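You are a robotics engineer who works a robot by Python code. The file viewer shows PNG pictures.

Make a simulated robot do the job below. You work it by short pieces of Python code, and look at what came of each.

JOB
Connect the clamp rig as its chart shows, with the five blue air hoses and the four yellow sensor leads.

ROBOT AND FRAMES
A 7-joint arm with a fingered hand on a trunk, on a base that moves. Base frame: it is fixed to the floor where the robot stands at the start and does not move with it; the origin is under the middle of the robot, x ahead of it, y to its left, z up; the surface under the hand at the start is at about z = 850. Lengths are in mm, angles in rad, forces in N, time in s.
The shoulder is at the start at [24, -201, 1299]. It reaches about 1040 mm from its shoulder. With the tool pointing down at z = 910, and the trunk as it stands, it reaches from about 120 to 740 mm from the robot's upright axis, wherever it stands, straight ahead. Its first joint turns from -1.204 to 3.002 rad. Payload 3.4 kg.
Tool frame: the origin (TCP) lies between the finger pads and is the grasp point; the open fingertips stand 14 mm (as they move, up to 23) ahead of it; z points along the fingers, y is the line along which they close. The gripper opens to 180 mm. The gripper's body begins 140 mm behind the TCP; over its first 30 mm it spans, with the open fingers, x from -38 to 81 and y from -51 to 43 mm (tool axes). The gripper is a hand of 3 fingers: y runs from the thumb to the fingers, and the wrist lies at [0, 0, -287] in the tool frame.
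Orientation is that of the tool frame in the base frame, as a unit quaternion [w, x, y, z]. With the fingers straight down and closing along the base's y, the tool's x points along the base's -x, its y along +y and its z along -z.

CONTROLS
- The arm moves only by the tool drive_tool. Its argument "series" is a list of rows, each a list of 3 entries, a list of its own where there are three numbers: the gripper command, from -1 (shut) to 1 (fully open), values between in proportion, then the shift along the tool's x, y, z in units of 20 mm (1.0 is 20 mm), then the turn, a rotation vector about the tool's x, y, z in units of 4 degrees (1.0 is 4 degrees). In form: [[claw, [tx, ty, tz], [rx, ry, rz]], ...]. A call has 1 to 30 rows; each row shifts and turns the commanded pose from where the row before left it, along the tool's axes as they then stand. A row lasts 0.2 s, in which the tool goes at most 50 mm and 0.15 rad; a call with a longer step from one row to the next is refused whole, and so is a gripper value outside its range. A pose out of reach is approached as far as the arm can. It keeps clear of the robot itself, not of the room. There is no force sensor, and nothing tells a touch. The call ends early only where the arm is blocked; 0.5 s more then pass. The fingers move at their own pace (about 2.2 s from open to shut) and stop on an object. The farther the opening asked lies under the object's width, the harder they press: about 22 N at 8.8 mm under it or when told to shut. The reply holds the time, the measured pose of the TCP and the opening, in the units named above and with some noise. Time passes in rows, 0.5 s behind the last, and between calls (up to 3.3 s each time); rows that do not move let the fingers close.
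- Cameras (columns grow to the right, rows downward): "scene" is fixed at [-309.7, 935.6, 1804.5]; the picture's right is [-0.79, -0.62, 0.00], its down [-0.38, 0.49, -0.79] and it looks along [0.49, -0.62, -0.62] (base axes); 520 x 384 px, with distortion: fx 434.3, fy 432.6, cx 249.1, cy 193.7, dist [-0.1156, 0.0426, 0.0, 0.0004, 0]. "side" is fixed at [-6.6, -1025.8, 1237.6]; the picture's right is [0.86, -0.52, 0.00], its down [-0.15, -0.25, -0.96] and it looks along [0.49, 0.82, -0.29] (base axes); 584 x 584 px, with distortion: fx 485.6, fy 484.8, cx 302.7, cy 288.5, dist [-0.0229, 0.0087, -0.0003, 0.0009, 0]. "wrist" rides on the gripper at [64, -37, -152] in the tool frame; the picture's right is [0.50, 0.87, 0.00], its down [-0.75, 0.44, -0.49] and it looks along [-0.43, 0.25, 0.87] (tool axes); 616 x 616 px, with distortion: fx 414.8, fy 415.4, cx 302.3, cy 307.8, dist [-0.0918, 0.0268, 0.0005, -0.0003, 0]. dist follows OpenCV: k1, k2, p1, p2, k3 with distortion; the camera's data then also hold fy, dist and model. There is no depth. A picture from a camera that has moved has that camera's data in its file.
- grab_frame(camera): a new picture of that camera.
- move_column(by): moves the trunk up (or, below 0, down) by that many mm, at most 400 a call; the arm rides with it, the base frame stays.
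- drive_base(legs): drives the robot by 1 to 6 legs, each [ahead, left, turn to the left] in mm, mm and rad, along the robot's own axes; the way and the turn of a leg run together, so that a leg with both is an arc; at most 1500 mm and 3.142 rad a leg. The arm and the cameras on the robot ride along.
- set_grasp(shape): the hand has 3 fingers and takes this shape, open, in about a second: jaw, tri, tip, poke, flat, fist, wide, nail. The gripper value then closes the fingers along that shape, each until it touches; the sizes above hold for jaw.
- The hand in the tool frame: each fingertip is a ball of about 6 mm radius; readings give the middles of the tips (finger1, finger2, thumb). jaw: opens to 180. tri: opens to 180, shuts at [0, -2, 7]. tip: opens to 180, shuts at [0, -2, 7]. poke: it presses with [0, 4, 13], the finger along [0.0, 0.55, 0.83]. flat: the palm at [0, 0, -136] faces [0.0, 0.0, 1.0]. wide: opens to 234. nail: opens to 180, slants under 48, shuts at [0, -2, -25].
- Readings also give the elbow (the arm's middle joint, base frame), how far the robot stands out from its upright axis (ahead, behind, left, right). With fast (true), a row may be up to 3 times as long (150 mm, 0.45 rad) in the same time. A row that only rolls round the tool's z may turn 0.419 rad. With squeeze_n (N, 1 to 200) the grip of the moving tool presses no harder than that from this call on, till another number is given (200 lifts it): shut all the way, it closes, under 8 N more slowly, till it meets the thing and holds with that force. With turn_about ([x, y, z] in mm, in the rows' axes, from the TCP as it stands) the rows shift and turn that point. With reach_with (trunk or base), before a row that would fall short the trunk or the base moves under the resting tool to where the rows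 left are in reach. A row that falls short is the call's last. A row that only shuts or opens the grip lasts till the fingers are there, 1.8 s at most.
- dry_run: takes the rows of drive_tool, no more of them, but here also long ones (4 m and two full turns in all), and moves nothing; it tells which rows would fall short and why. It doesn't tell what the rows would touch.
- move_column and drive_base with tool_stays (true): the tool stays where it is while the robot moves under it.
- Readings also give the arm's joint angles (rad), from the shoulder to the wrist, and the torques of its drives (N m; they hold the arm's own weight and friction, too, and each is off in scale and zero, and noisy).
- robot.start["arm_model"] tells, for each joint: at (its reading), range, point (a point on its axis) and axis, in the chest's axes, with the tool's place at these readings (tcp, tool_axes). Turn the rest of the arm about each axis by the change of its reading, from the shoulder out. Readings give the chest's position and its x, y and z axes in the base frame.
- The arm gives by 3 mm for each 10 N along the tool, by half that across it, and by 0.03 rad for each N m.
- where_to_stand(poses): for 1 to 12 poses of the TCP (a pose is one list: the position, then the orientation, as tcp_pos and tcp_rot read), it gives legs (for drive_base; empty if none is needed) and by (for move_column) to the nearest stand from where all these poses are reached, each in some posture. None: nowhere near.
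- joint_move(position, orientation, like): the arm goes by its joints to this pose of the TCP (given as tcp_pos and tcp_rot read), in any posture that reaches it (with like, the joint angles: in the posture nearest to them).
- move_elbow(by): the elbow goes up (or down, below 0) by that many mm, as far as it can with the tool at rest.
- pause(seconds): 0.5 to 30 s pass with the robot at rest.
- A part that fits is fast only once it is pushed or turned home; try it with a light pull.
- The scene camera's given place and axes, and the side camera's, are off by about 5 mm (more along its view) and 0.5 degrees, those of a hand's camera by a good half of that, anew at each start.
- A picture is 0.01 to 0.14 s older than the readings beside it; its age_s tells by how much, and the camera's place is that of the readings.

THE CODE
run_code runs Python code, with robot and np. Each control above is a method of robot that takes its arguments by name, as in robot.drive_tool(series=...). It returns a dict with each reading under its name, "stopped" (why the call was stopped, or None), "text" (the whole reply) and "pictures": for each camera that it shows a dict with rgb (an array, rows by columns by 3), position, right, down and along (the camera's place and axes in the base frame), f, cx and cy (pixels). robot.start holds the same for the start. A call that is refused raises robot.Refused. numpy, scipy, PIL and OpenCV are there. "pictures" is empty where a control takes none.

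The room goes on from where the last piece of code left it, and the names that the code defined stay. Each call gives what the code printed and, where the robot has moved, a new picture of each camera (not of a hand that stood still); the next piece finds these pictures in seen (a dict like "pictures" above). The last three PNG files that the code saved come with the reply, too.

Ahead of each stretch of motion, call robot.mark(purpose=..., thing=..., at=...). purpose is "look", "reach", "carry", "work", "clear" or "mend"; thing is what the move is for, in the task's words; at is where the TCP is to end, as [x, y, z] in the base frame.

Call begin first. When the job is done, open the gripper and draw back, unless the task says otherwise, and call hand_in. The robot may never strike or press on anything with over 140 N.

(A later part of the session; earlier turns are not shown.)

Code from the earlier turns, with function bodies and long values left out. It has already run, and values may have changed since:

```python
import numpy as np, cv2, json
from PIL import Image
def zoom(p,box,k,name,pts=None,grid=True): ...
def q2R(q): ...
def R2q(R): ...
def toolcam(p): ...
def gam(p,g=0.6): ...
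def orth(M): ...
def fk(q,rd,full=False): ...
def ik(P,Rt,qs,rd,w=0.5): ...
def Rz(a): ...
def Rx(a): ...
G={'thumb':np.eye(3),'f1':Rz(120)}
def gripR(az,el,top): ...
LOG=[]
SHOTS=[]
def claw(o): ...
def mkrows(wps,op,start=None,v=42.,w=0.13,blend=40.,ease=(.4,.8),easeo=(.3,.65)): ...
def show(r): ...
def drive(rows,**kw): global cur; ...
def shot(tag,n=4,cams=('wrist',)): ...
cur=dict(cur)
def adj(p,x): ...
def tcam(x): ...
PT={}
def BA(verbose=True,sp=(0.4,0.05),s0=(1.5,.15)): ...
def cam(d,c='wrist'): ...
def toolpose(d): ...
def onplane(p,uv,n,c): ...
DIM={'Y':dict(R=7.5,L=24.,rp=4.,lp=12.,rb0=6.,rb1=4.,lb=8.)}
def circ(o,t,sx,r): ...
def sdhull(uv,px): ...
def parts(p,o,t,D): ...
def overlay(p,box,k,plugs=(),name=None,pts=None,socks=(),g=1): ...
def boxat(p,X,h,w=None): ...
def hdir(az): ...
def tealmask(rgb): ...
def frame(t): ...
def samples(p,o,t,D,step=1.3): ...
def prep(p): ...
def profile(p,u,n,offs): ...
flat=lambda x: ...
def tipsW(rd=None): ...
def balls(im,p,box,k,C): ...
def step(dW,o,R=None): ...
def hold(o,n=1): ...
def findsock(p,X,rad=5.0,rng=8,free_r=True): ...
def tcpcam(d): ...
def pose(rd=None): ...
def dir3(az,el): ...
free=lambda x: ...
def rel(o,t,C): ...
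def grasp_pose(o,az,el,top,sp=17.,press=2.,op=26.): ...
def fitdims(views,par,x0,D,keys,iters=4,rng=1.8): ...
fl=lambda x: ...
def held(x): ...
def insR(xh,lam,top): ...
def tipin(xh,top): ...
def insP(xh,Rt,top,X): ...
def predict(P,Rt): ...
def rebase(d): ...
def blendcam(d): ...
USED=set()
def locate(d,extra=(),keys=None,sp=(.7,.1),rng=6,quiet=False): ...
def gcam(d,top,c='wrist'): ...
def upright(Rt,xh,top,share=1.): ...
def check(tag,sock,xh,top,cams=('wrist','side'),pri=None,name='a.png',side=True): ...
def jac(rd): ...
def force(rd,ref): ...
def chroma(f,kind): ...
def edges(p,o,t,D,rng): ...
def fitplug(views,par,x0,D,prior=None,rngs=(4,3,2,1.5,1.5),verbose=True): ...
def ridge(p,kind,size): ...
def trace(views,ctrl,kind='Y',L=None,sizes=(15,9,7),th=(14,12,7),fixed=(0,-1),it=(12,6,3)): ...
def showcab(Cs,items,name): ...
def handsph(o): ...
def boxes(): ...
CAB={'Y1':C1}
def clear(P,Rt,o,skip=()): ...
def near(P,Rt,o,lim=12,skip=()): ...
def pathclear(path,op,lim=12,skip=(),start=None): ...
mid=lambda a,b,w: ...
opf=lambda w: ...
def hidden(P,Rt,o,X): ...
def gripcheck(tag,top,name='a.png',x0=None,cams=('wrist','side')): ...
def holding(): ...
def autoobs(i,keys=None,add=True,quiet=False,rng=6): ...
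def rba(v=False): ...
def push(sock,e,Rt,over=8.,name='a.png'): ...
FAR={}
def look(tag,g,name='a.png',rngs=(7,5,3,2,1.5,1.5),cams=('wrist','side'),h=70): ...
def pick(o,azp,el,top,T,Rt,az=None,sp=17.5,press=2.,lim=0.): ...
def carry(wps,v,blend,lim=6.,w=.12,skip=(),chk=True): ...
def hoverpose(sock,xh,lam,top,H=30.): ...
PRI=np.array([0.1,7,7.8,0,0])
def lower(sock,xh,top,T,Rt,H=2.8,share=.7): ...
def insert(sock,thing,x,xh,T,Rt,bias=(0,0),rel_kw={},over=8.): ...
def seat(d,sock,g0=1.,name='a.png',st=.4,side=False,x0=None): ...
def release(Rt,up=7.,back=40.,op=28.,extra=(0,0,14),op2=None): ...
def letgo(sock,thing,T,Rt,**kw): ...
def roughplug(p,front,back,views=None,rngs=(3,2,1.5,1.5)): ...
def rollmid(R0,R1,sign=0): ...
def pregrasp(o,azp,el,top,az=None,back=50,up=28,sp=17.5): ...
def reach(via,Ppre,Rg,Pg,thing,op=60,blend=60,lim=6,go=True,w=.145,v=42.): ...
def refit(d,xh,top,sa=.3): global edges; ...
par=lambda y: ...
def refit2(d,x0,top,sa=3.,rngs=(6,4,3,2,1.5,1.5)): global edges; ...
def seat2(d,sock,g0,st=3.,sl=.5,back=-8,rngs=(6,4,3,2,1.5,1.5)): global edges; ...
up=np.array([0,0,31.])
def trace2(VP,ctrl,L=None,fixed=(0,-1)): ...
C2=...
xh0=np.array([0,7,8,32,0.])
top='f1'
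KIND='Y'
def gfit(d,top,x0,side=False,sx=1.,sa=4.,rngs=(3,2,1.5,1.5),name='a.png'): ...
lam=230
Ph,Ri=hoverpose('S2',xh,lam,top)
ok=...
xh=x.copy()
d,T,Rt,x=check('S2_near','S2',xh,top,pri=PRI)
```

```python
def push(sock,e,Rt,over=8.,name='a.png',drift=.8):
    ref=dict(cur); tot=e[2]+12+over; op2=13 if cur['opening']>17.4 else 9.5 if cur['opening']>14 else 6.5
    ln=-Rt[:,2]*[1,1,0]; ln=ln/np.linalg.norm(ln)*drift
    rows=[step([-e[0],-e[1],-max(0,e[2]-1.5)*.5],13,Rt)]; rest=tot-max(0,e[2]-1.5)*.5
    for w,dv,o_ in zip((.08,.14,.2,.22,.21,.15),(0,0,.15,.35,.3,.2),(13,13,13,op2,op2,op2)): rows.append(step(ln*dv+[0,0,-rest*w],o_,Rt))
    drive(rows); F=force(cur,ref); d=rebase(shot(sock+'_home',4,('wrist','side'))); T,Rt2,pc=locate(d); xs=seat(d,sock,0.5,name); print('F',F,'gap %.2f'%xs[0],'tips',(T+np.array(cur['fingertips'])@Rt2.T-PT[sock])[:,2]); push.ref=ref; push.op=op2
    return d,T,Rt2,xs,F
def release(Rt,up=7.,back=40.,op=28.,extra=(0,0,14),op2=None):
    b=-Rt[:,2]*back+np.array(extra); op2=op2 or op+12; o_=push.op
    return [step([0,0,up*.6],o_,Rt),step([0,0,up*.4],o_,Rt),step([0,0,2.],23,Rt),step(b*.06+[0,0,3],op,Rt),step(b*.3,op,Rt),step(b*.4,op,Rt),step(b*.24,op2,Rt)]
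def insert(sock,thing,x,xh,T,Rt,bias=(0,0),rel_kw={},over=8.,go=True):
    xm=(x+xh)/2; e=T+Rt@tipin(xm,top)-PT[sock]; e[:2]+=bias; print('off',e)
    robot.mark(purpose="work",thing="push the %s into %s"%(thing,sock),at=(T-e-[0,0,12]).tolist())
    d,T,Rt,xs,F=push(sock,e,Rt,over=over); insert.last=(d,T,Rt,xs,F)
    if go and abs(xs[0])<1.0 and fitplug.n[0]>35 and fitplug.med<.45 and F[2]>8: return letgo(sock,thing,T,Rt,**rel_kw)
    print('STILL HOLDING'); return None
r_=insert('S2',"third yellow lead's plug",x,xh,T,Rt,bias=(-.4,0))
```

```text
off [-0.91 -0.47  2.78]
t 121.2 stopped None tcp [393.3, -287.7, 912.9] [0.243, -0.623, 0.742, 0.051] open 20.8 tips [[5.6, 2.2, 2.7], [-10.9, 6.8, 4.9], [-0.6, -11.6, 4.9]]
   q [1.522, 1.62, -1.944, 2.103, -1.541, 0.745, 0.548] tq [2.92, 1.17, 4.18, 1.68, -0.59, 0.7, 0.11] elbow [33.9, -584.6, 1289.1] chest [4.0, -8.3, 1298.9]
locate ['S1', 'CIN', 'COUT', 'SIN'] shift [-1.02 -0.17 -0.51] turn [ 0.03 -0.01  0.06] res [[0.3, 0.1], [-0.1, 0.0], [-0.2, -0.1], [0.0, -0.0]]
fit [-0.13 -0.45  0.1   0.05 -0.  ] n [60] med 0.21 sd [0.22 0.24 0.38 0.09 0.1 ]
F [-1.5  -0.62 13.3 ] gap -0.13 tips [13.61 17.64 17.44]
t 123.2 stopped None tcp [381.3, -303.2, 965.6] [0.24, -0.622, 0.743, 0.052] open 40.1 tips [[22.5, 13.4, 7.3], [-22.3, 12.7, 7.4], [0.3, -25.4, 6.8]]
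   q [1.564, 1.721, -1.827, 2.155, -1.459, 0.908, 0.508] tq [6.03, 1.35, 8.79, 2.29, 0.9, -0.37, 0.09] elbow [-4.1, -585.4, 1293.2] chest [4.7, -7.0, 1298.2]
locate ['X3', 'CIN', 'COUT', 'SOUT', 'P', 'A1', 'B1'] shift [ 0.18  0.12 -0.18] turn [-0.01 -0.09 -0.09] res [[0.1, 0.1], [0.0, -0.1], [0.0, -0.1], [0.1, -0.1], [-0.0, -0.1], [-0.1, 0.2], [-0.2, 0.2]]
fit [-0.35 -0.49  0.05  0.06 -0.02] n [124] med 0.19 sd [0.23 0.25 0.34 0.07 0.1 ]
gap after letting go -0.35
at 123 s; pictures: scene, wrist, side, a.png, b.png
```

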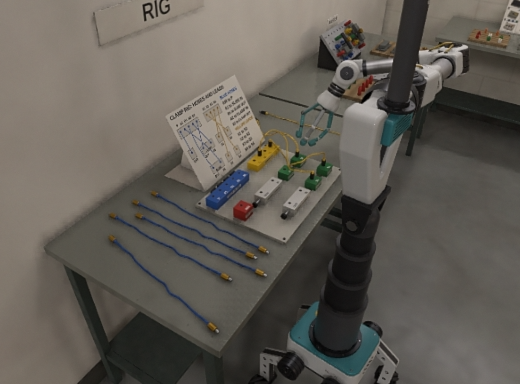

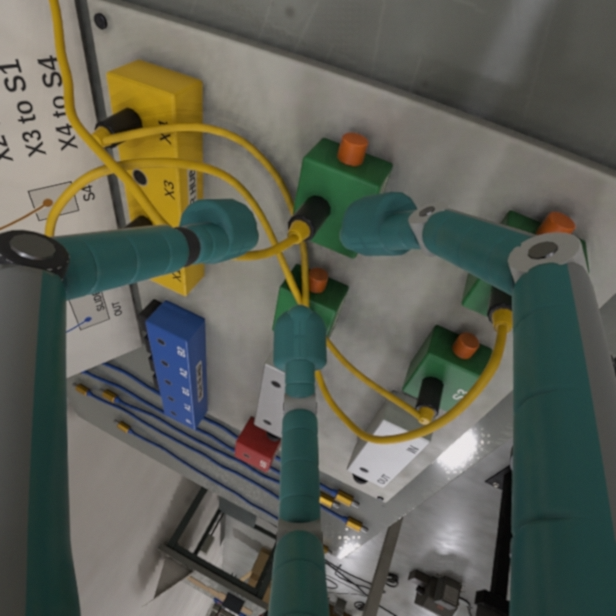

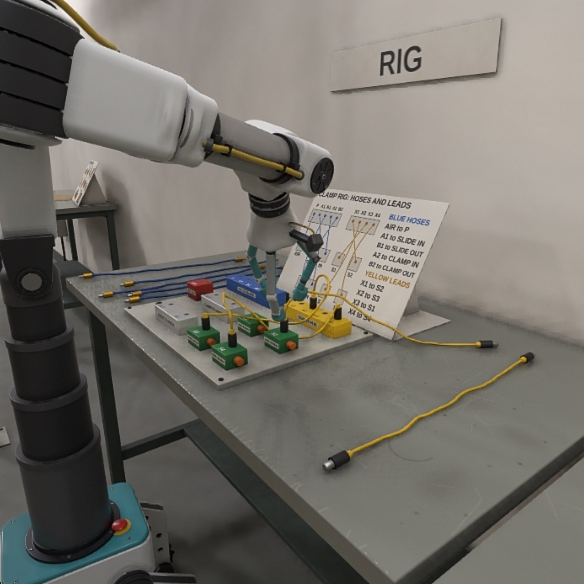

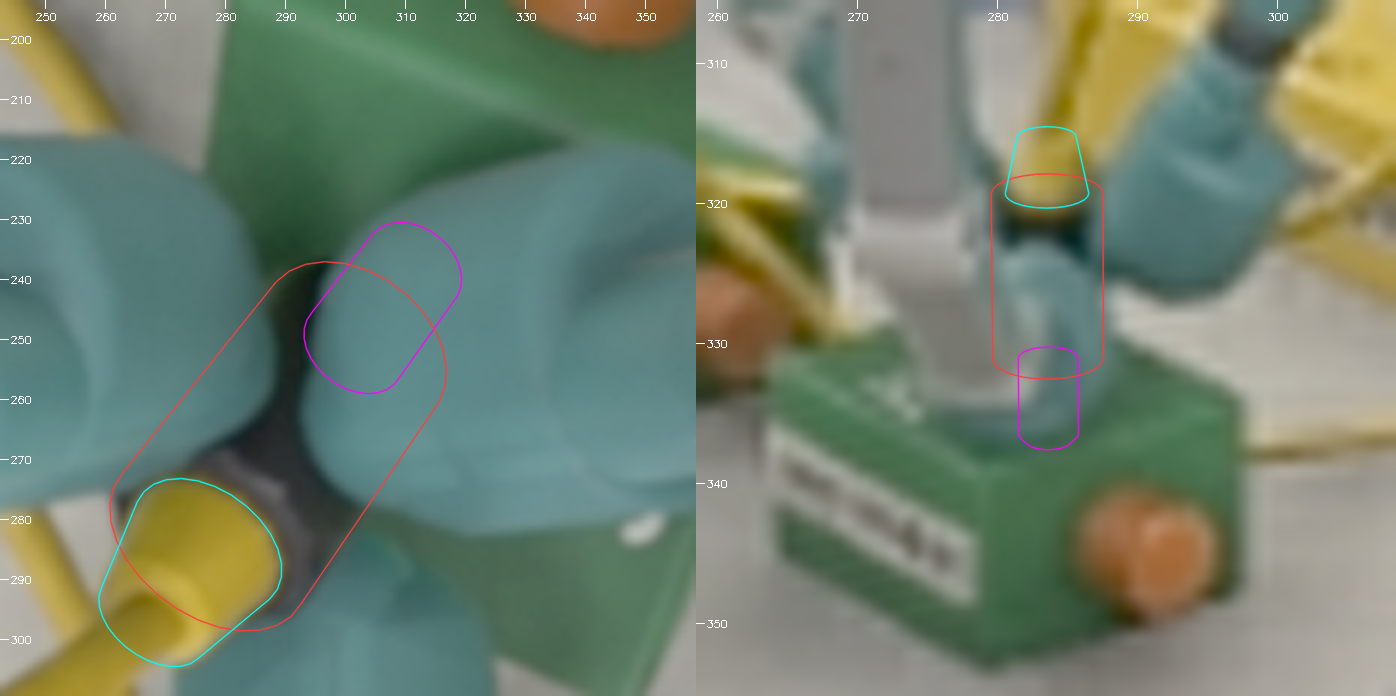

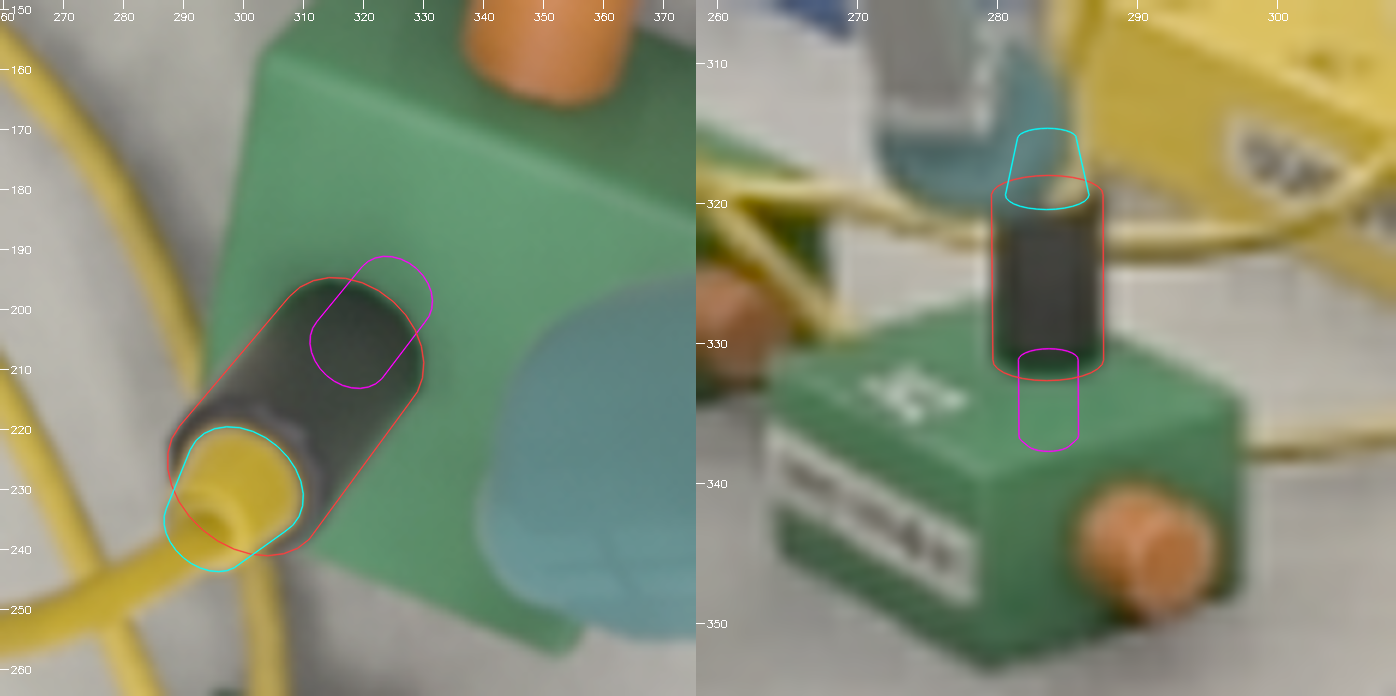

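```python
d=r_; ps=cam(d,'side'); pn=cam(d,'scene'); pw=d['pc']
zoom(gam(ps,.8),(250,250,550,400),4,'a.png'); zoom(gam(pn,.7),(235,95,345,185),10,'b.png'); zoom(gam(pw,.8),(0,0,330,330),3,'c.png')
```

```text
at 123 s; pictures: a.png, b.png, c.png
```

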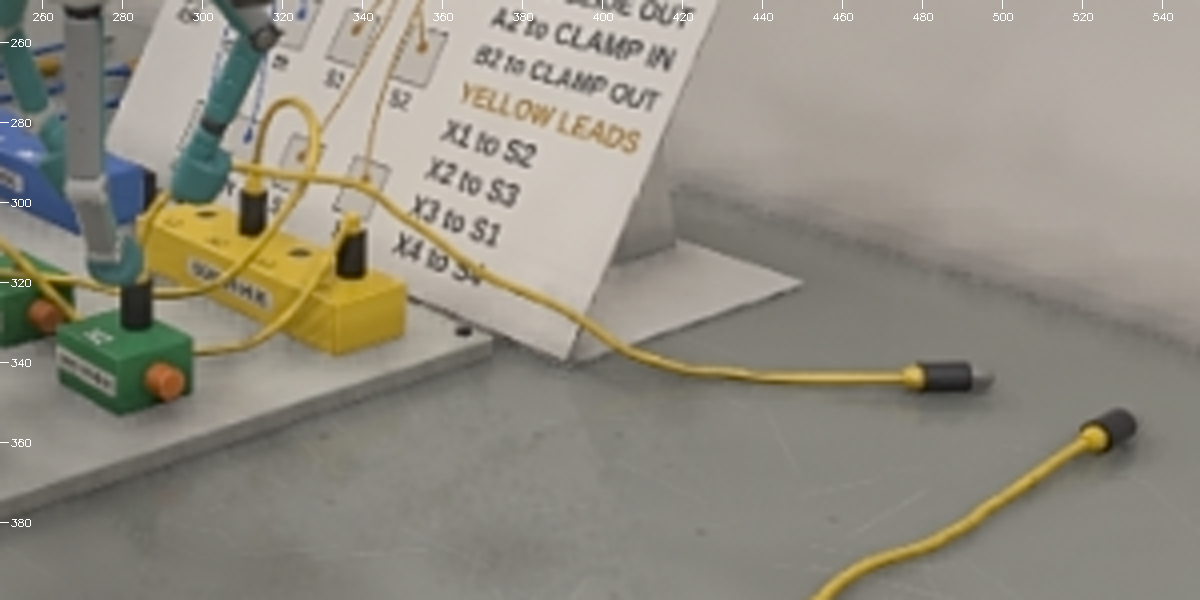

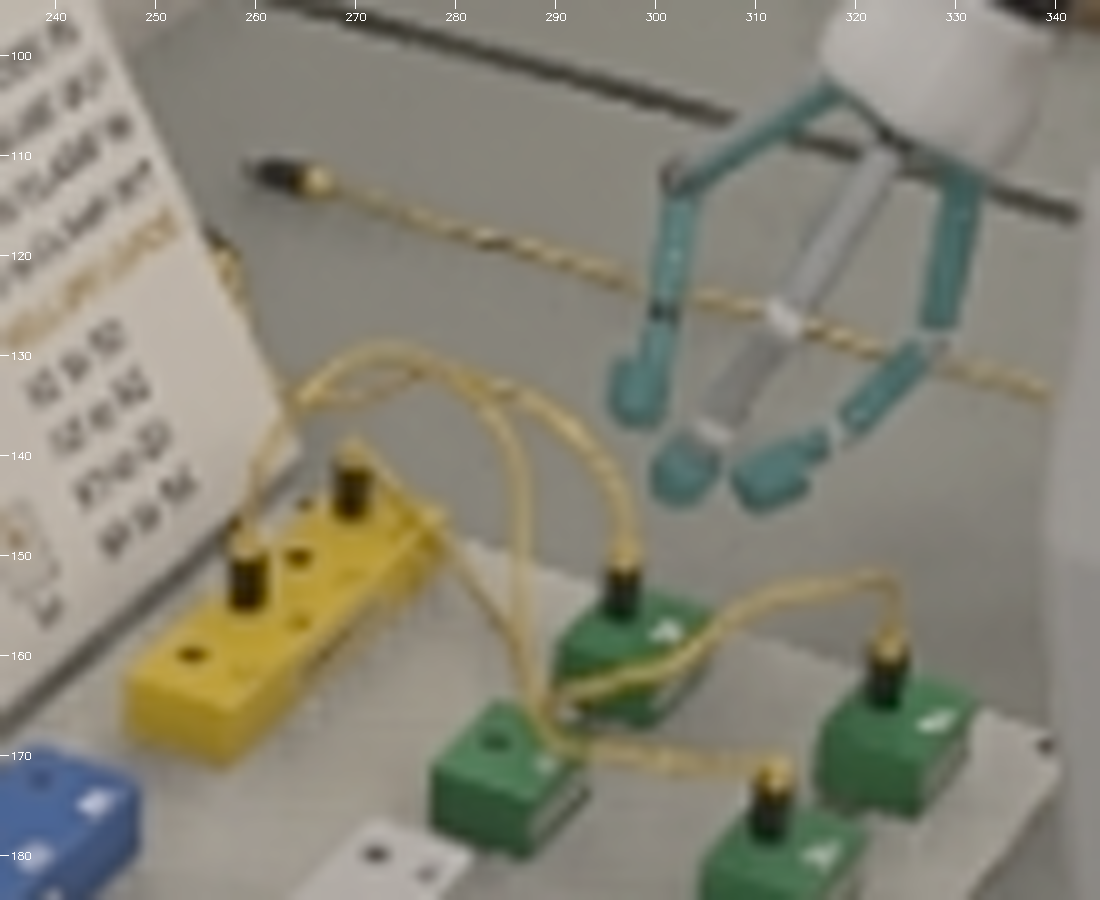

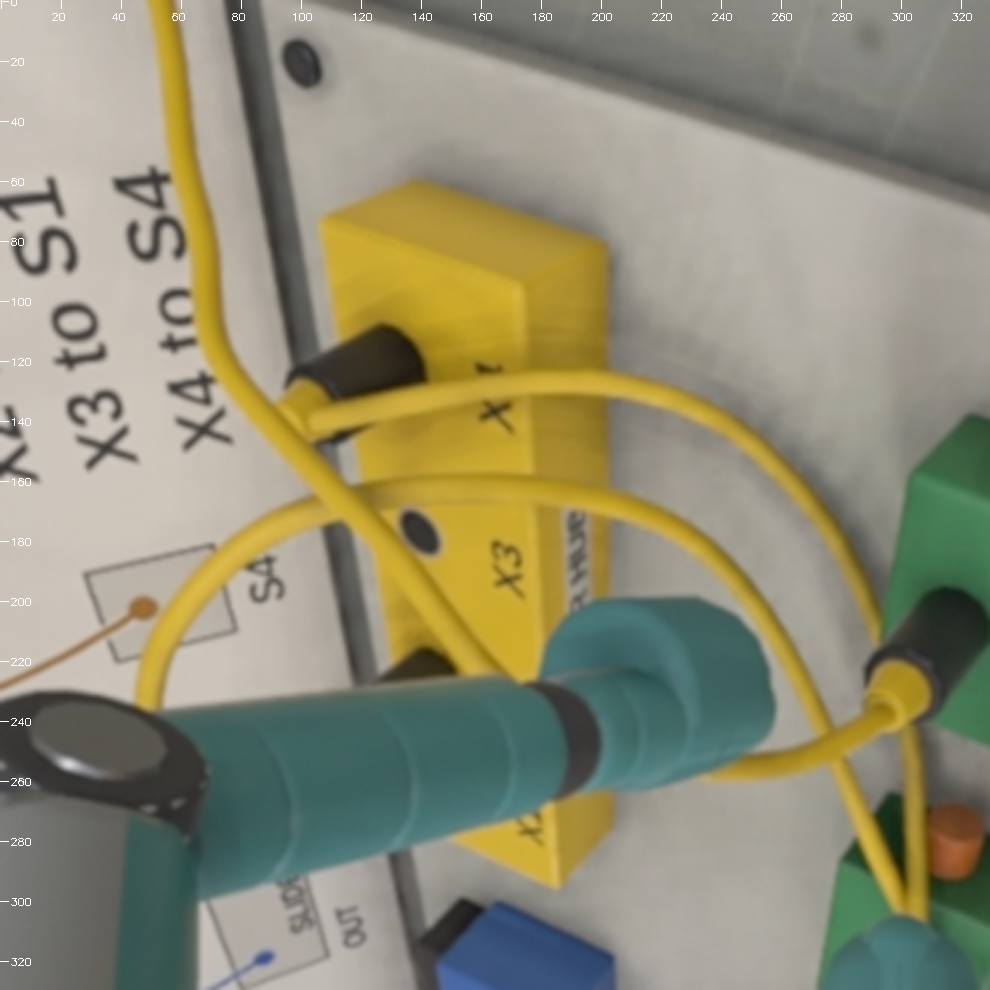

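```python
FAR['Y3']=roughplug(ps,(491,344),(477,344)); print(FAR['Y3'], roughplug(ps,(530,355),(522,360)))
o3,t3=fl(FAR['Y3']); e3=o3-31.6*t3
C3=trace2([(ps,[(286,308),(291,298),(310,291),(325,294),(340,296),(355,308),(372,319),(392,327),(408,338),(425,343),(450,344)]),(pn,[(296,143),(292,137),(285,133),(277,131),(270,134),(264,135),(258,124)]),(pw,[(275,250),(245,256),(160,220),(130,185),(100,150),(72,115),(66,70),(53,0)])],
  [PT['S2']+up,[420,-285,965],[470,-305,965],[515,-330,940],[560,-360,895],[610,-395,857],[655,-430,853],e3],L=423)
CAB['Y3']=C3; showcab([C3,C2],[(ps,(260,260,500,360),4),(pn,(250,110,310,165),7)],'a.png'); print(C3[::10].round())
for lam in (35,42,48,55,62,-35):
    Ri=insR(xh0,lam,'f1'); print(lam)
    for H,off in((-15,0),(3,0),(20,0),(35,0),(35,15),(60,0),(60,25),(90,25)):
        P_=insP(xh0,Ri,'f1',PT['X3']+[off,0,H]); print('   ',H,off,near(P_,Ri,20,12,skip=('hub',)))
```

```text
fit [ 748.38 -472.89  -30.44] n [34] med 0.05 sd [1.07 1.46 5.62]
fit [ 763.91 -545.5     6.61] n [31] med 0.18 sd [1.23 0.94 2.92]
[ 748.38 -472.89  -30.44] [ 763.91 -545.5     6.61]
length 428.0 cost 43
[[ 397. -280.  924.]
 [ 413. -284.  954.]
 [ 445. -292.  965.]
 [ 483. -303.  960.]
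 [ 513. -316.  943.]
 [ 538. -328.  922.]
 [ 566. -338.  902.]
 [ 594. -350.  884.]
 [ 619. -368.  866.]
 [ 644. -390.  855.]
 [ 670. -413.  853.]
 [ 697. -437.  856.]]
35
    -15 0 {'~Y2': (2.1, 'thm'), 'plugX2': (6.4, 'thd'), 'plugX4': (9.3, 'f2d')}
    3 0 {'~Y2': (4.2, 'thd')}
    20 0 {'~Y2': (1.1, 'thd')}
    35 0 {'~Y2': (-2.4, 'thd')}
    35 15 {'~Y2': (-0.1, 'thd')}
    60 0 {'~Y2': (2.8, 'thd')}
    60 25 {}
    90 25 {}
42
    -15 0 {'~Y2': (6.3, 'thm'), 'plugX2': (9.4, 'thd')}
    3 0 {'~Y2': (7.9, 'thd')}
    20 0 {'~Y2': (3.9, 'thd')}
    35 0 {'~Y2': (-0.6, 'thd')}
    35 15 {'~Y2': (-2.0, 'thd')}
    60 0 {'~Y2': (2.6, 'thd')}
    60 25 {}
    90 25 {}
48
    -15 0 {'~Y2': (9.8, 'thm'), 'plugX2': (11.9, 'thd')}
    3 0 {'~Y2': (10.6, 'thm')}
    20 0 {'~Y2': (6.0, 'thd')}
    35 0 {'~Y2': (1.1, 'thd')}
    35 15 {'~Y2': (-3.6, 'thd')}
    60 0 {'~Y2': (2.6, 'thd')}
    60 25 {}
    90 25 {}
55
    -15 0 {}
    3 0 {}
    20 0 {'~Y2': (8.3, 'thd')}
    35 0 {'~Y2': (2.6, 'thd')}
    35 15 {'~Y2': (-4.8, 'thd')}
    60 0 {'~Y2': (2.6, 'thd')}
    60 25 {}
    90 25 {}
62
    -15 0 {'plugX2': (8.6, 'f1d')}
    3 0 {'plugX2': (8.6, 'f1d')}
    20 0 {'~Y2': (10.4, 'thd')}
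    35 0 {'~Y2': (4.0, 'thd')}
    35 15 {'~Y2': (-5.9, 'thd')}
    60 0 {'~Y2': (2.4, 'thd')}
    60 25 {}
    90 25 {}
-35
    -15 0 {'~Y2': (-0.9, 'f2m'), 'chart': (-0.2, 'cam'), 'plugX4': (11.7, 'f2d')}
    3 0 {'~Y2': (-5.1, 'f2m'), 'chart': (8.9, 'cam')}
    20 0 {'~Y2': (-6.2, 'f2m')}
    35 0 {'~Y2': (-7.0, 'f2d')}
    35 15 {'~Y2': (3.8, 'f2d')}
    60 0 {'~Y2': (-2.2, 'f2d')}
    60 25 {}
    90 25 {}
at 123 s; pictures: a.png
```

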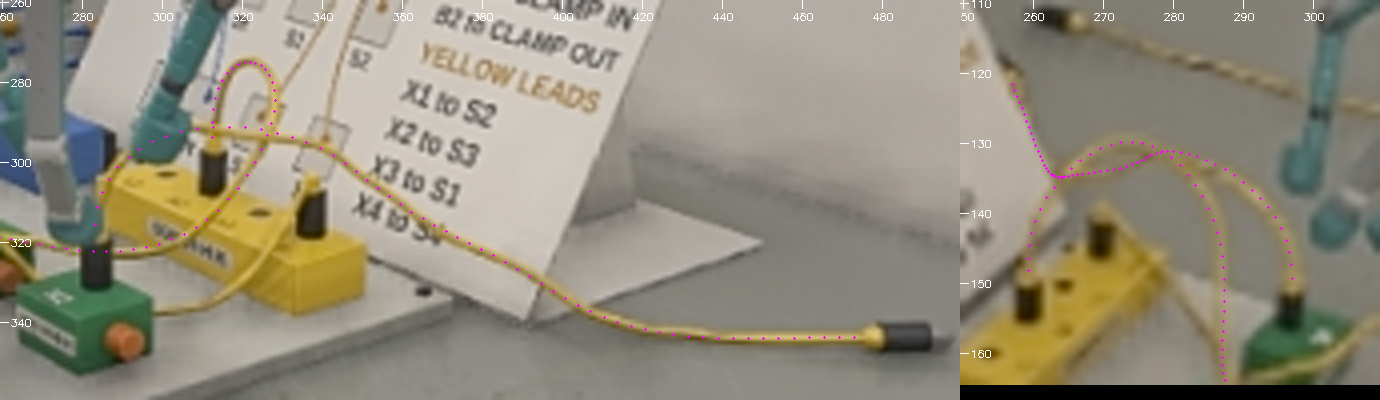

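```python
U0=set(USED)
for tg in ('X4_home','X2_home2'):
    q=[s for s in SHOTS if s['tag']==tg][-1]; T_,R_=q.get('Tl',q['T']),q.get('Rl',q['R']); print(tg,np.degrees(np.arctan2(-R_[1,2],-R_[0,2])),np.degrees(np.arccos(-R_[2,2])),clear(T_,R_,13)['chart'])
for al in (28,32):
  for lam in (-40,-45,-50,-54):
    x_=np.array([0,6.5,8,al,0.]); Ri=insR(x_,lam,'f1'); P_=insP(x_,Ri,'f1',PT['X3']+[0,0,-14]); print(al,lam,near(P_,Ri,13,25,skip=('hub',)),near(P_+[0,0,5],Ri,28,25,skip=('hub',)).get('plugX4'))
```

```text
X4_home 20.421624132725135 29.75975901850874 (15.9, 'f1p')
X2_home2 28.14265816714555 32.76732374149548 (14.5, 'f1p')
28 -40 {'~Y2': (-8.9, 'f2m'), 'chart': (13.5, 'cam'), 'plugX4': (13.7, 'f1d'), 'plugX2': (17.2, 'thd'), '~Y1': (18.5, 'f2d'), '~Y3': (20.9, 'f2m')} (13.9, 'f1d')
28 -45 {'~Y2': (-8.9, 'f2m'), 'plugX4': (11.1, 'f1d'), 'chart': (17.0, 'cam'), 'plugX2': (19.1, 'thd'), '~Y1': (20.7, 'f2d'), '~Y3': (20.8, 'f2m')} (11.3, 'f1d')
28 -50 {'~Y2': (-4.9, 'f2m'), 'plugX4': (8.3, 'f1d'), '~Y1': (19.3, 'f1d'), 'plugX2': (20.7, 'thd'), '~Y3': (21.1, 'f2m'), 'chart': (21.3, 'cam')} (8.4, 'f1d')
28 -54 {'~Y2': (-1.7, 'f2m'), 'plugX4': (5.8, 'f1d'), '~Y1': (17.0, 'f1d'), '~Y3': (21.7, 'f2m'), 'plugX2': (22.0, 'thd')} (5.9, 'f1d')
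32 -40 {'~Y2': (-4.4, 'f2m'), 'chart': (3.8, 'cam'), 'plugX4': (13.2, 'f2d'), '~Y1': (17.0, 'f2d'), 'plugX2': (18.3, 'thd'), '~Y3': (19.8, 'f2m')} (13.9, 'f1d')
32 -45 {'~Y2': (-8.2, 'f2m'), 'chart': (7.7, 'cam'), 'plugX4': (11.2, 'f1d'), '~Y3': (19.1, 'f2m'), '~Y1': (19.3, 'f2d'), 'plugX2': (19.9, 'thd')} (11.3, 'f1d')
32 -50 {'~Y2': (-8.5, 'f2m'), 'plugX4': (8.2, 'f1d'), 'chart': (12.6, 'cam'), '~Y3': (19.0, 'f2m'), '~Y1': (20.9, 'f1d'), 'plugX2': (21.5, 'thd')} (8.4, 'f1d')
32 -54 {'~Y2': (-5.6, 'f2m'), 'plugX4': (5.8, 'f1d'), 'chart': (17.1, 'cam'), '~Y1': (18.8, 'f1d'), '~Y3': (19.2, 'f2m'), 'plugX2': (22.7, 'thd')} (5.9, 'f1d')
at 123 s; pictures: none, as the robot has not moved
```

```python
print([ (np.round(l['tcp_pos']).tolist(),l['joint angles']) for l in LOG if l['opening']>55][-4:])
o,_=fl(FAR['Y4']); azp=FAR['Y4'][2]
Ppre,Rg,Pg=pregrasp(o,azp,32,top); T,Rt=pose(); f=rollmid(Rt,Rg,-1)
via=[(np.array([385,-345,1015.]),f(.08,.05)),(np.array([480,-470,1020.]),f(.5,.4)),(np.array([620,-545,975.]),f(.9,.85))]
ok=reach(via,Ppre,Rg,Pg,"far plug of the fourth yellow lead",w=.145)
if ok: d,T,Rt,o,azp=look('Y4f_pre',[o[0],o[1],azp])
```

```text
[([536.0, -382.0, 922.0], [1.491, 1.117, -1.958, 2.194, -2.836, 1.499, -0.145]), ([748.0, -431.0, 919.0], [0.934, 1.136, -1.393, 1.248, -0.866, 0.14, -2.995]), ([289.0, -474.0, 921.0], [1.73, 0.939, -2.442, 1.415, -1.356, 1.862, 1.019]), ([314.0, -525.0, 923.0], [1.508, 1.012, -2.131, 1.073, -1.435, 1.997, 0.894])]
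swing 42 roll -147
21 rows {'~Y3': (22.0, 'thd', 0)}
at the plug {}
t 128.8 stopped None tcp [701.1, -552.0, 918.9] [0.101, 0.832, 0.271, 0.474] open 59.9 tips [[31.4, 17.8, 6.0], [-31.3, 17.2, 7.5], [0.4, -35.6, 6.8]]
   q [0.567, 1.255, -0.942, 1.244, -0.911, 0.202, -2.998] tq [12.73, 17.28, 10.01, 2.9, 0.45, -0.6, 0.17] elbow [114.8, -560.9, 1185.7] chest [7.3, -8.3, 1297.2]
fit [ 761.83 -545.14    8.12] n [124] med 0.14 sd [0.14 0.14 0.43]
at 129 s; pictures: scene, wrist, side, a.png
```

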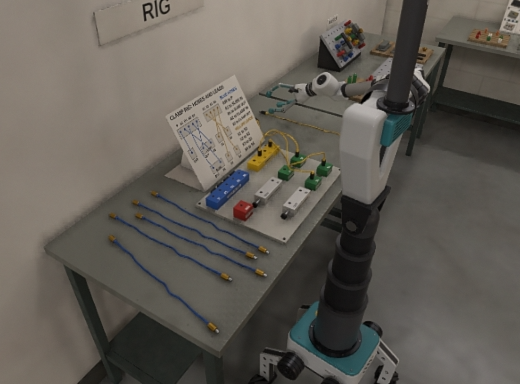

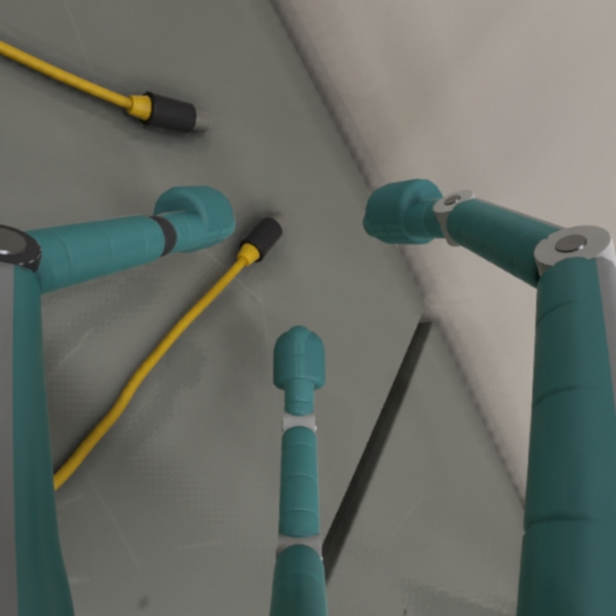

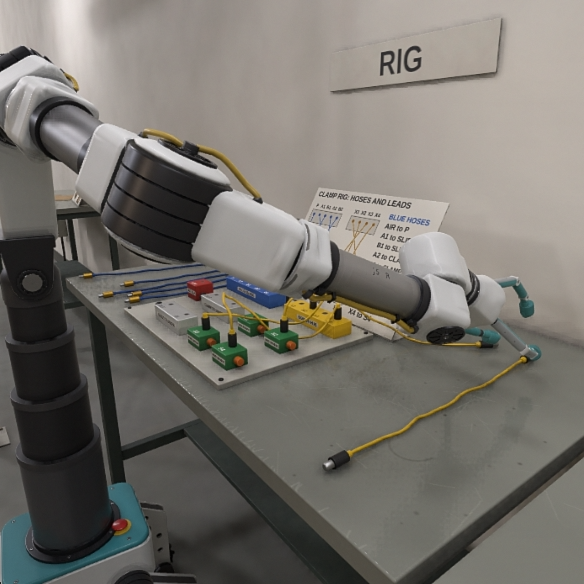

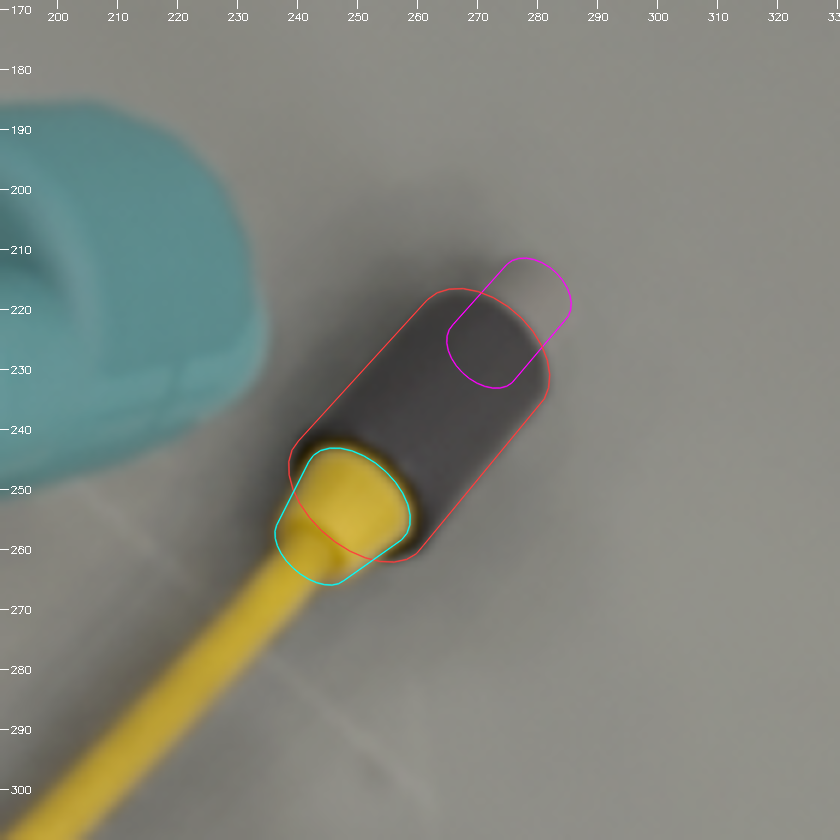

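```python
FAR['Y3']=roughplug(d['pc'],(192,118),(138,106)); print(FAR['Y3'])
r_=pick(o,azp,32,top,T,Rt,az=azp-1.5)
if r_:
    Pg,Rg=r_; d=rebase(shot('Y4f_closed',4,('wrist','side'))); xh=gfit(d,top,[0,6.5,7.5,31,0],rngs=(5,3,2,1.5,1.5)); print(cur['opening'])
```

```text
fit [ 746.53 -473.88  -28.45] n [151] med 0.15 sd [0.1  0.12 0.36]
[ 746.53 -473.88  -28.45]
grasp [ 742.54 -547.84  866.47] {}
NOT RUN would fall short: row 5 (row 5: joint 7 at its end (1 is at the shoulder); short by 4.0 mm and 0.0 rad; another posture of the arm reaches the last pose; with reach_with the robot looks for a place from which the rows are in reach)
fingertips at the last pose, as now bent (base frame): [[768.0, -545.0, 896.0], [744.0, -579.0, 850.0], [736.0, -517.0, 850.0]]
at 129 s; pictures: scene, wrist, side
```

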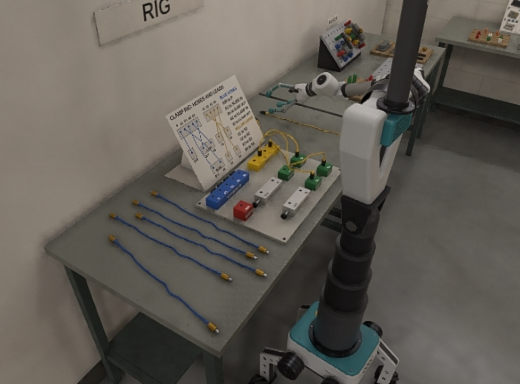

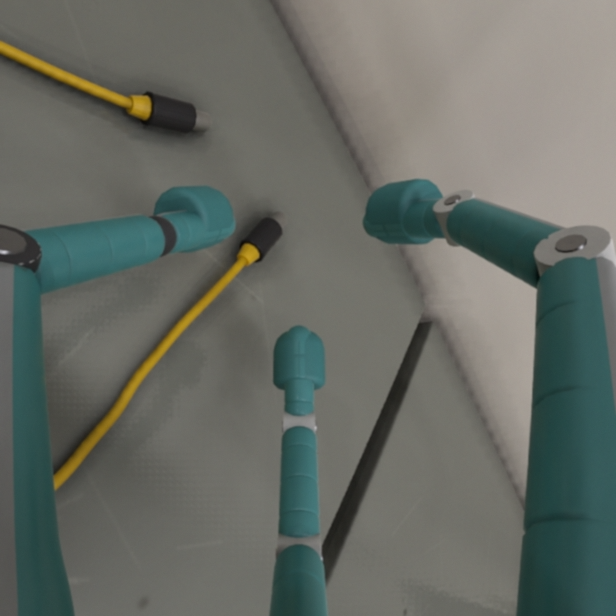

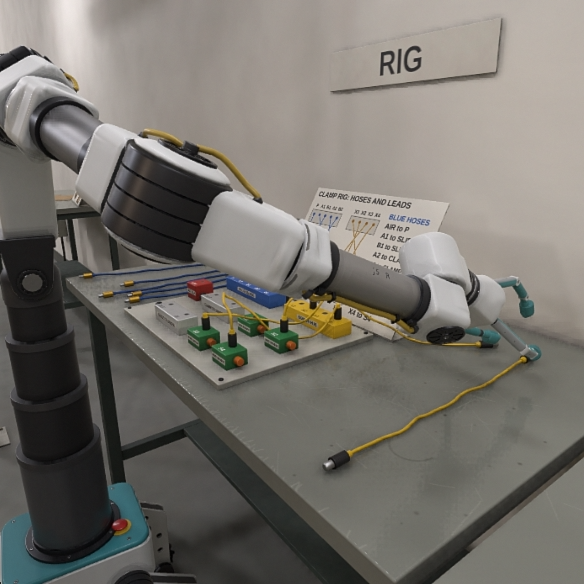

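```python
def pickrows(o,azp,el,top,T,Rt,az=None,sp=17.5,press=2.,op=26.):
    az=azp if az is None else az; oo=o-sp*hdir(azp)+sp*hdir(az); Pg,Rg=grasp_pose(oo,az,el,top,sp=sp,press=press,op=op)
    return mkrows([(Pg+[0,0,17]-7*hdir(az),Rg),(Pg,Rg)],lambda w:np.interp(w,[0,.35],[op+14,op]),start=(T,Rt),v=[18,8],blend=10,ease=(.5,),easeo=(.35,.7)),Pg,Rg
for el in (30,32,35):
    for da in (-7,-4,0,4,7):
        rows,Pg,Rg=pickrows(o,azp,el,top,T,Rt,az=azp+da); q_,e_=ik(Pg,Rg,cur['joint angles'],cur)
        print(el,da,q_.round(2),round(e_,1),robot.dry_run(series=rows+[step([0,0,-3],26,Rg)])['text'][:110].replace('\n',' '))
```

```text
30 -7 [ 0.5   1.   -0.72  1.01 -1.11  0.21 -2.99] 0.0 every row is in reach fingertips at the last pose, as now bent (base frame): [[767.0, -547.0, 893.0], [741.0, 
30 -4 [ 0.37  0.8  -0.16  0.96 -1.57  0.5  -2.99] 2.7 every row is in reach fingertips at the last pose, as now bent (base frame): [[767.0, -546.0, 893.0], [743.0, 
30 0 [ 0.39  0.82 -0.17  0.97 -1.57  0.55 -2.99] 16.8 would fall short: row 4, 5 (row 4: joint 7 at its end (1 is at the shoulder); short by 13.0 mm and 0.017 rad; 
30 4 [ 0.4   0.83 -0.19  0.97 -1.57  0.6  -2.99] 31.1 would fall short: row 2, 3, 4, 5 (row 2: joint 7 at its end (1 is at the shoulder); short by 3.0 mm and 0.0 ra
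30 7 [ 0.41  0.85 -0.2   0.98 -1.57  0.63 -2.99] 42.0 would fall short: row 2, 3, 4, 5, 8 (row 2: joint 7 at its end (1 is at the shoulder); short by 7.0 mm and 0.0
32 -7 [ 0.63  1.06 -0.97  1.02 -0.97  0.17 -2.99] 0.0 every row is in reach fingertips at the last pose, as now bent (base frame): [[769.0, -547.0, 893.0], [741.0, 
32 -4 [ 0.47  0.94 -0.52  0.95 -1.28  0.38 -2.99] 0.0 every row is in reach fingertips at the last pose, as now bent (base frame): [[768.0, -546.0, 893.0], [742.0, 
32 0 [ 0.41  0.82 -0.2   0.94 -1.57  0.58 -2.99] 11.4 would fall short: row 4, 5, 8 (row 4: joint 7 at its end (1 is at the shoulder); short by 9.0 mm and 0.0 rad; 
32 4 [ 0.43  0.84 -0.22  0.95 -1.57  0.62 -2.99] 25.9 would fall short: row 3, 4, 5 (row 3: joint 7 at its end (1 is at the shoulder); short by 15.0 mm and 0.035 ra
32 7 [ 0.44  0.85 -0.23  0.95 -1.57  0.65 -2.99] 36.8 would fall short: row 2, 3, 4, 5 (row 2: joint 7 at its end (1 is at the shoulder); short by 5.0 mm and 0.017 
35 -7 [ 0.75  1.09 -1.14  1.01 -1.04  0.2  -2.84] 0.0 every row is in reach fingertips at the last pose, as now bent (base frame): [[770.0, -547.0, 891.0], [740.0, 
35 -4 [ 0.67  1.06 -0.97  0.97 -1.01  0.28 -2.99] 0.0 every row is in reach fingertips at the last pose, as now bent (base frame): [[770.0, -546.0, 891.0], [742.0, 
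35 0 [ 0.46  0.84 -0.24  0.9  -1.57  0.62 -2.99] 3.7 would fall short: row 8 (row 8: joint 7 at its end (1 is at the shoulder); short by 3.0 mm and 0.0 rad; anothe
35 4 [ 0.48  0.85 -0.26  0.91 -1.57  0.66 -2.99] 18.3 would fall short: row 3, 4, 5, 8 (row 3: joint 7 at its end (1 is at the shoulder); short by 7.0 mm and 0.017 
35 7 [ 0.49  0.87 -0.28  0.92 -1.57  0.69 -2.99] 29.4 would fall short: row 3, 4, 5 (row 3: joint 7 at its end (1 is at the shoulder); short by 16.0 mm and 0.052 ra
at 129 s; pictures: scene, wrist, side
```

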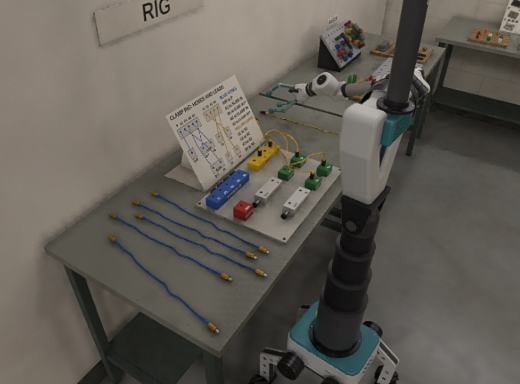

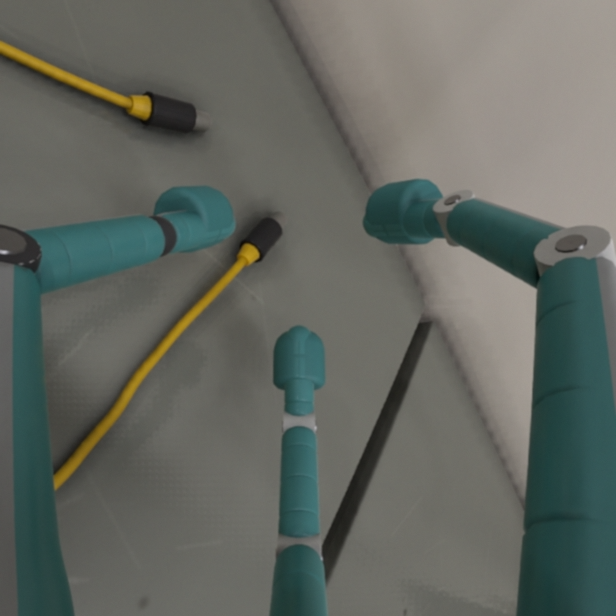

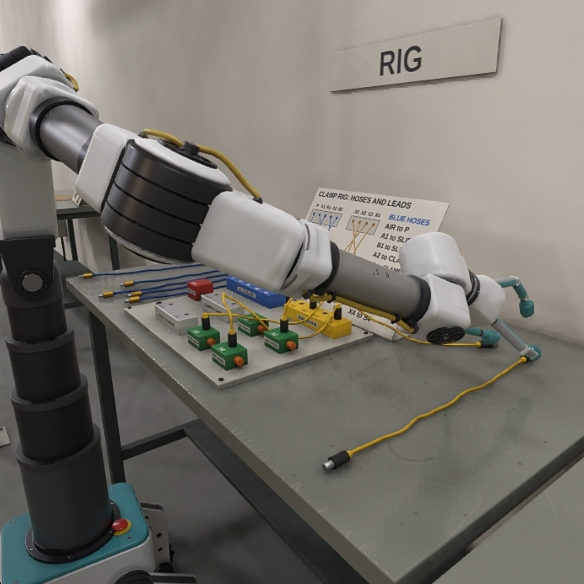

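```python
r_=pick(o,azp,33.5,top,T,Rt,az=azp-7)
if r_:
    Pg,Rg=r_; d=rebase(shot('Y4f_closed',4,('wrist','side'))); xh=gfit(d,top,[0,6.5,7.5,32,0],rngs=(5,3,2,1.5,1.5)); print(cur['opening'])
```

```text
grasp [ 742.78 -547.64  866.49] {}
t 133.2 stopped None tcp [744.5, -548.8, 868.4] [0.118, 0.847, 0.237, 0.461] open 17.3 tips [[5.1, 4.2, 3.4], [-12.0, 6.6, 5.9], [-0.6, -12.8, 5.5]]
   q [0.639, 1.061, -0.935, 1.021, -1.173, 0.216, -2.813] tq [15.89, 15.87, 8.15, 3.31, 0.52, -0.47, 0.18] elbow [163.4, -524.8, 1139.4] chest [6.9, -9.7, 1298.4]
tips [871.68 858.9  859.29] [[  1.09  -6.52   3.4 ]
 [ 11.72   7.09   5.9 ]
 [-10.79   6.92   5.5 ]]
fit [-0.58  5.63  7.13 33.1  -3.32] n [73] med 0.15 sd [0.29 0.24 0.83 0.97 0.48]
   s -13.6 side -1.0 up 12.3 dist 12.4
   s -19.5 side -12.2 up 0.3 dist 12.2
   s -18.5 side 10.3 up -1.0 dist 10.3
tip [ -2.26 -10.18  31.38]
17.3
at 133 s; pictures: scene, wrist, side, a.png
```

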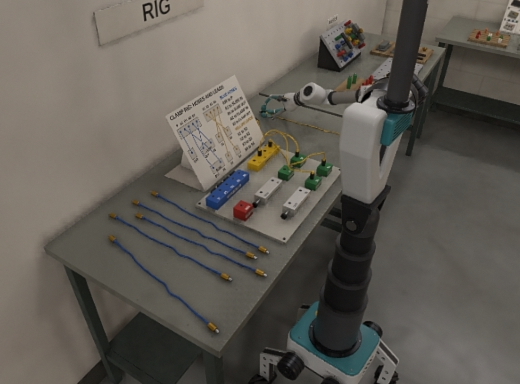

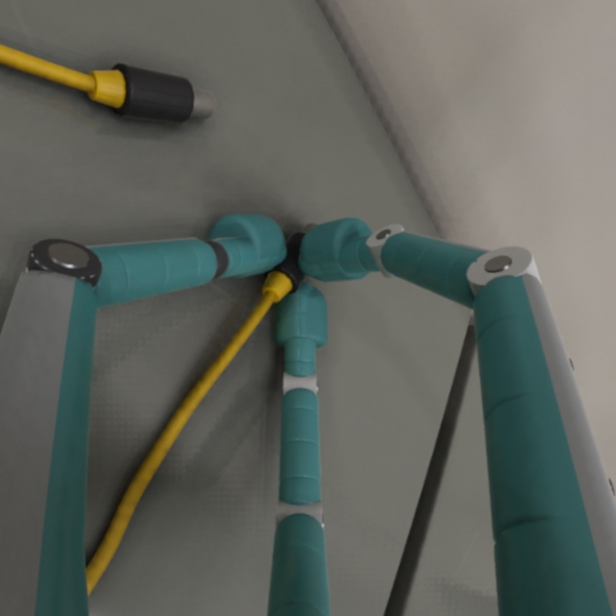

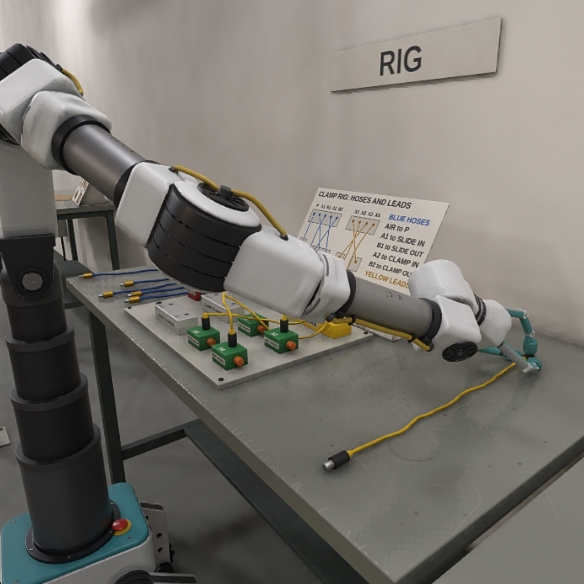

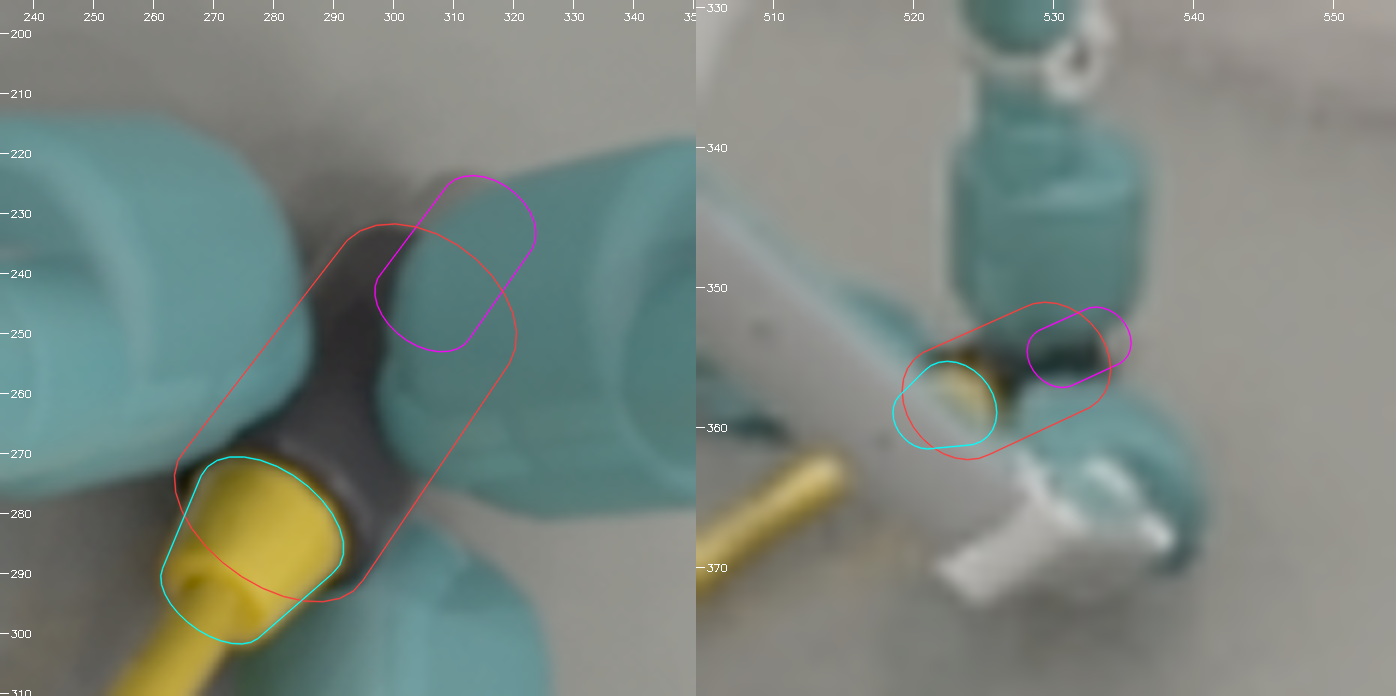

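```python
xh=np.array([-.2,6.,7.6,31,-2.]); lam=-49
Ph,Ri=hoverpose('X3',xh,lam,top,H=28); T,Rt=pose()
Rm1=gripR(-14,62,top); Rm2=gripR(-36,97,top)
wps=[(T+[-4,2,30],Rt),(np.array([680,-485,950.]),Rm1),(np.array([585,-385,1020.]),Rm2),(Ph+[27,-22,58],mid(Rm2,Ri,.8)),(Ph+[16,-2,32],Ri),(Ph,Ri)]
robot.mark(purpose="carry",thing="far plug of the fourth yellow lead to X3",at=Ph.tolist())
ok=carry(wps,v=[22,42,42,38,22,14],blend=[20,60,60,20,15],lim=10)
if ok:
    d,T,Rt,x=check('X3_hover','X3',xh,top,pri=PRI); print(cur['opening'])
```

```text
at depth {'~Y2': (-4.8, 'f2m'), 'hub': (-3.9, 'f1d'), 'plugX4': (8.4, 'f1d'), 'chart': (9.8, 'cam')}
22 rows {'~Y2': (-7.2, 'f2d', 19), 'plugX4': (20.3, 'f1d', 21), '~Y1': (21.8, 'f1d', 21)}
t 134.6 stopped None tcp [735.5, -540.3, 901.0] [0.113, 0.86, 0.23, 0.441] open 16.2 tips [[4.8, 3.7, 5.0], [-12.0, 6.6, 5.9], [-0.6, -12.8, 5.5]]
   q [0.853, 1.175, -1.171, 1.136, -1.452, 0.264, -2.372] tq [15.6, 14.09, 9.36, 2.5, 0.78, -0.67, 0.07] elbow [161.3, -541.1, 1194.5] chest [7.0, -9.7, 1298.4]
held 22.5 124
t 140.0 stopped None tcp [523.7, -243.3, 954.7] [-0.156, 0.949, -0.163, -0.219] open 12.2 tips [[9.2, 5.0, 7.3], [-12.0, 9.0, 7.2], [-0.2, -12.4, 8.2]]
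   q [1.204, 0.834, -1.241, 1.141, -1.346, 1.763, -0.927] tq [21.56, 4.64, 8.7, 3.32, 0.96, 0.03, 0.06] elbow [288.0, -465.9, 1207.3] chest [8.8, -6.8, 1299.3]
locate ['X1', 'X3', 'S1', 'SIN', 'SOUT', 'A2', 'B2'] shift [-0.02 -0.98  0.57] turn [0.2  0.09 0.06] res [[0.1, 0.3], [-0.1, 0.1], [0.6, 0.2], [0.1, -0.2], [0.0, -0.1], [0.1, 0.0], [-0.8, -0.4]]
fit [-0.46  4.91  8.35 35.29 -7.53] n [97] med 0.15 sd [0.22 0.16 0.62 0.74 0.44]
tip g [ -4.26 -11.7   31.82] tip - X3 [ 3.22 -0.63 28.82] axis [6.99 0.32]
12.2
at 143 s; pictures: scene, wrist, side, a.png
```

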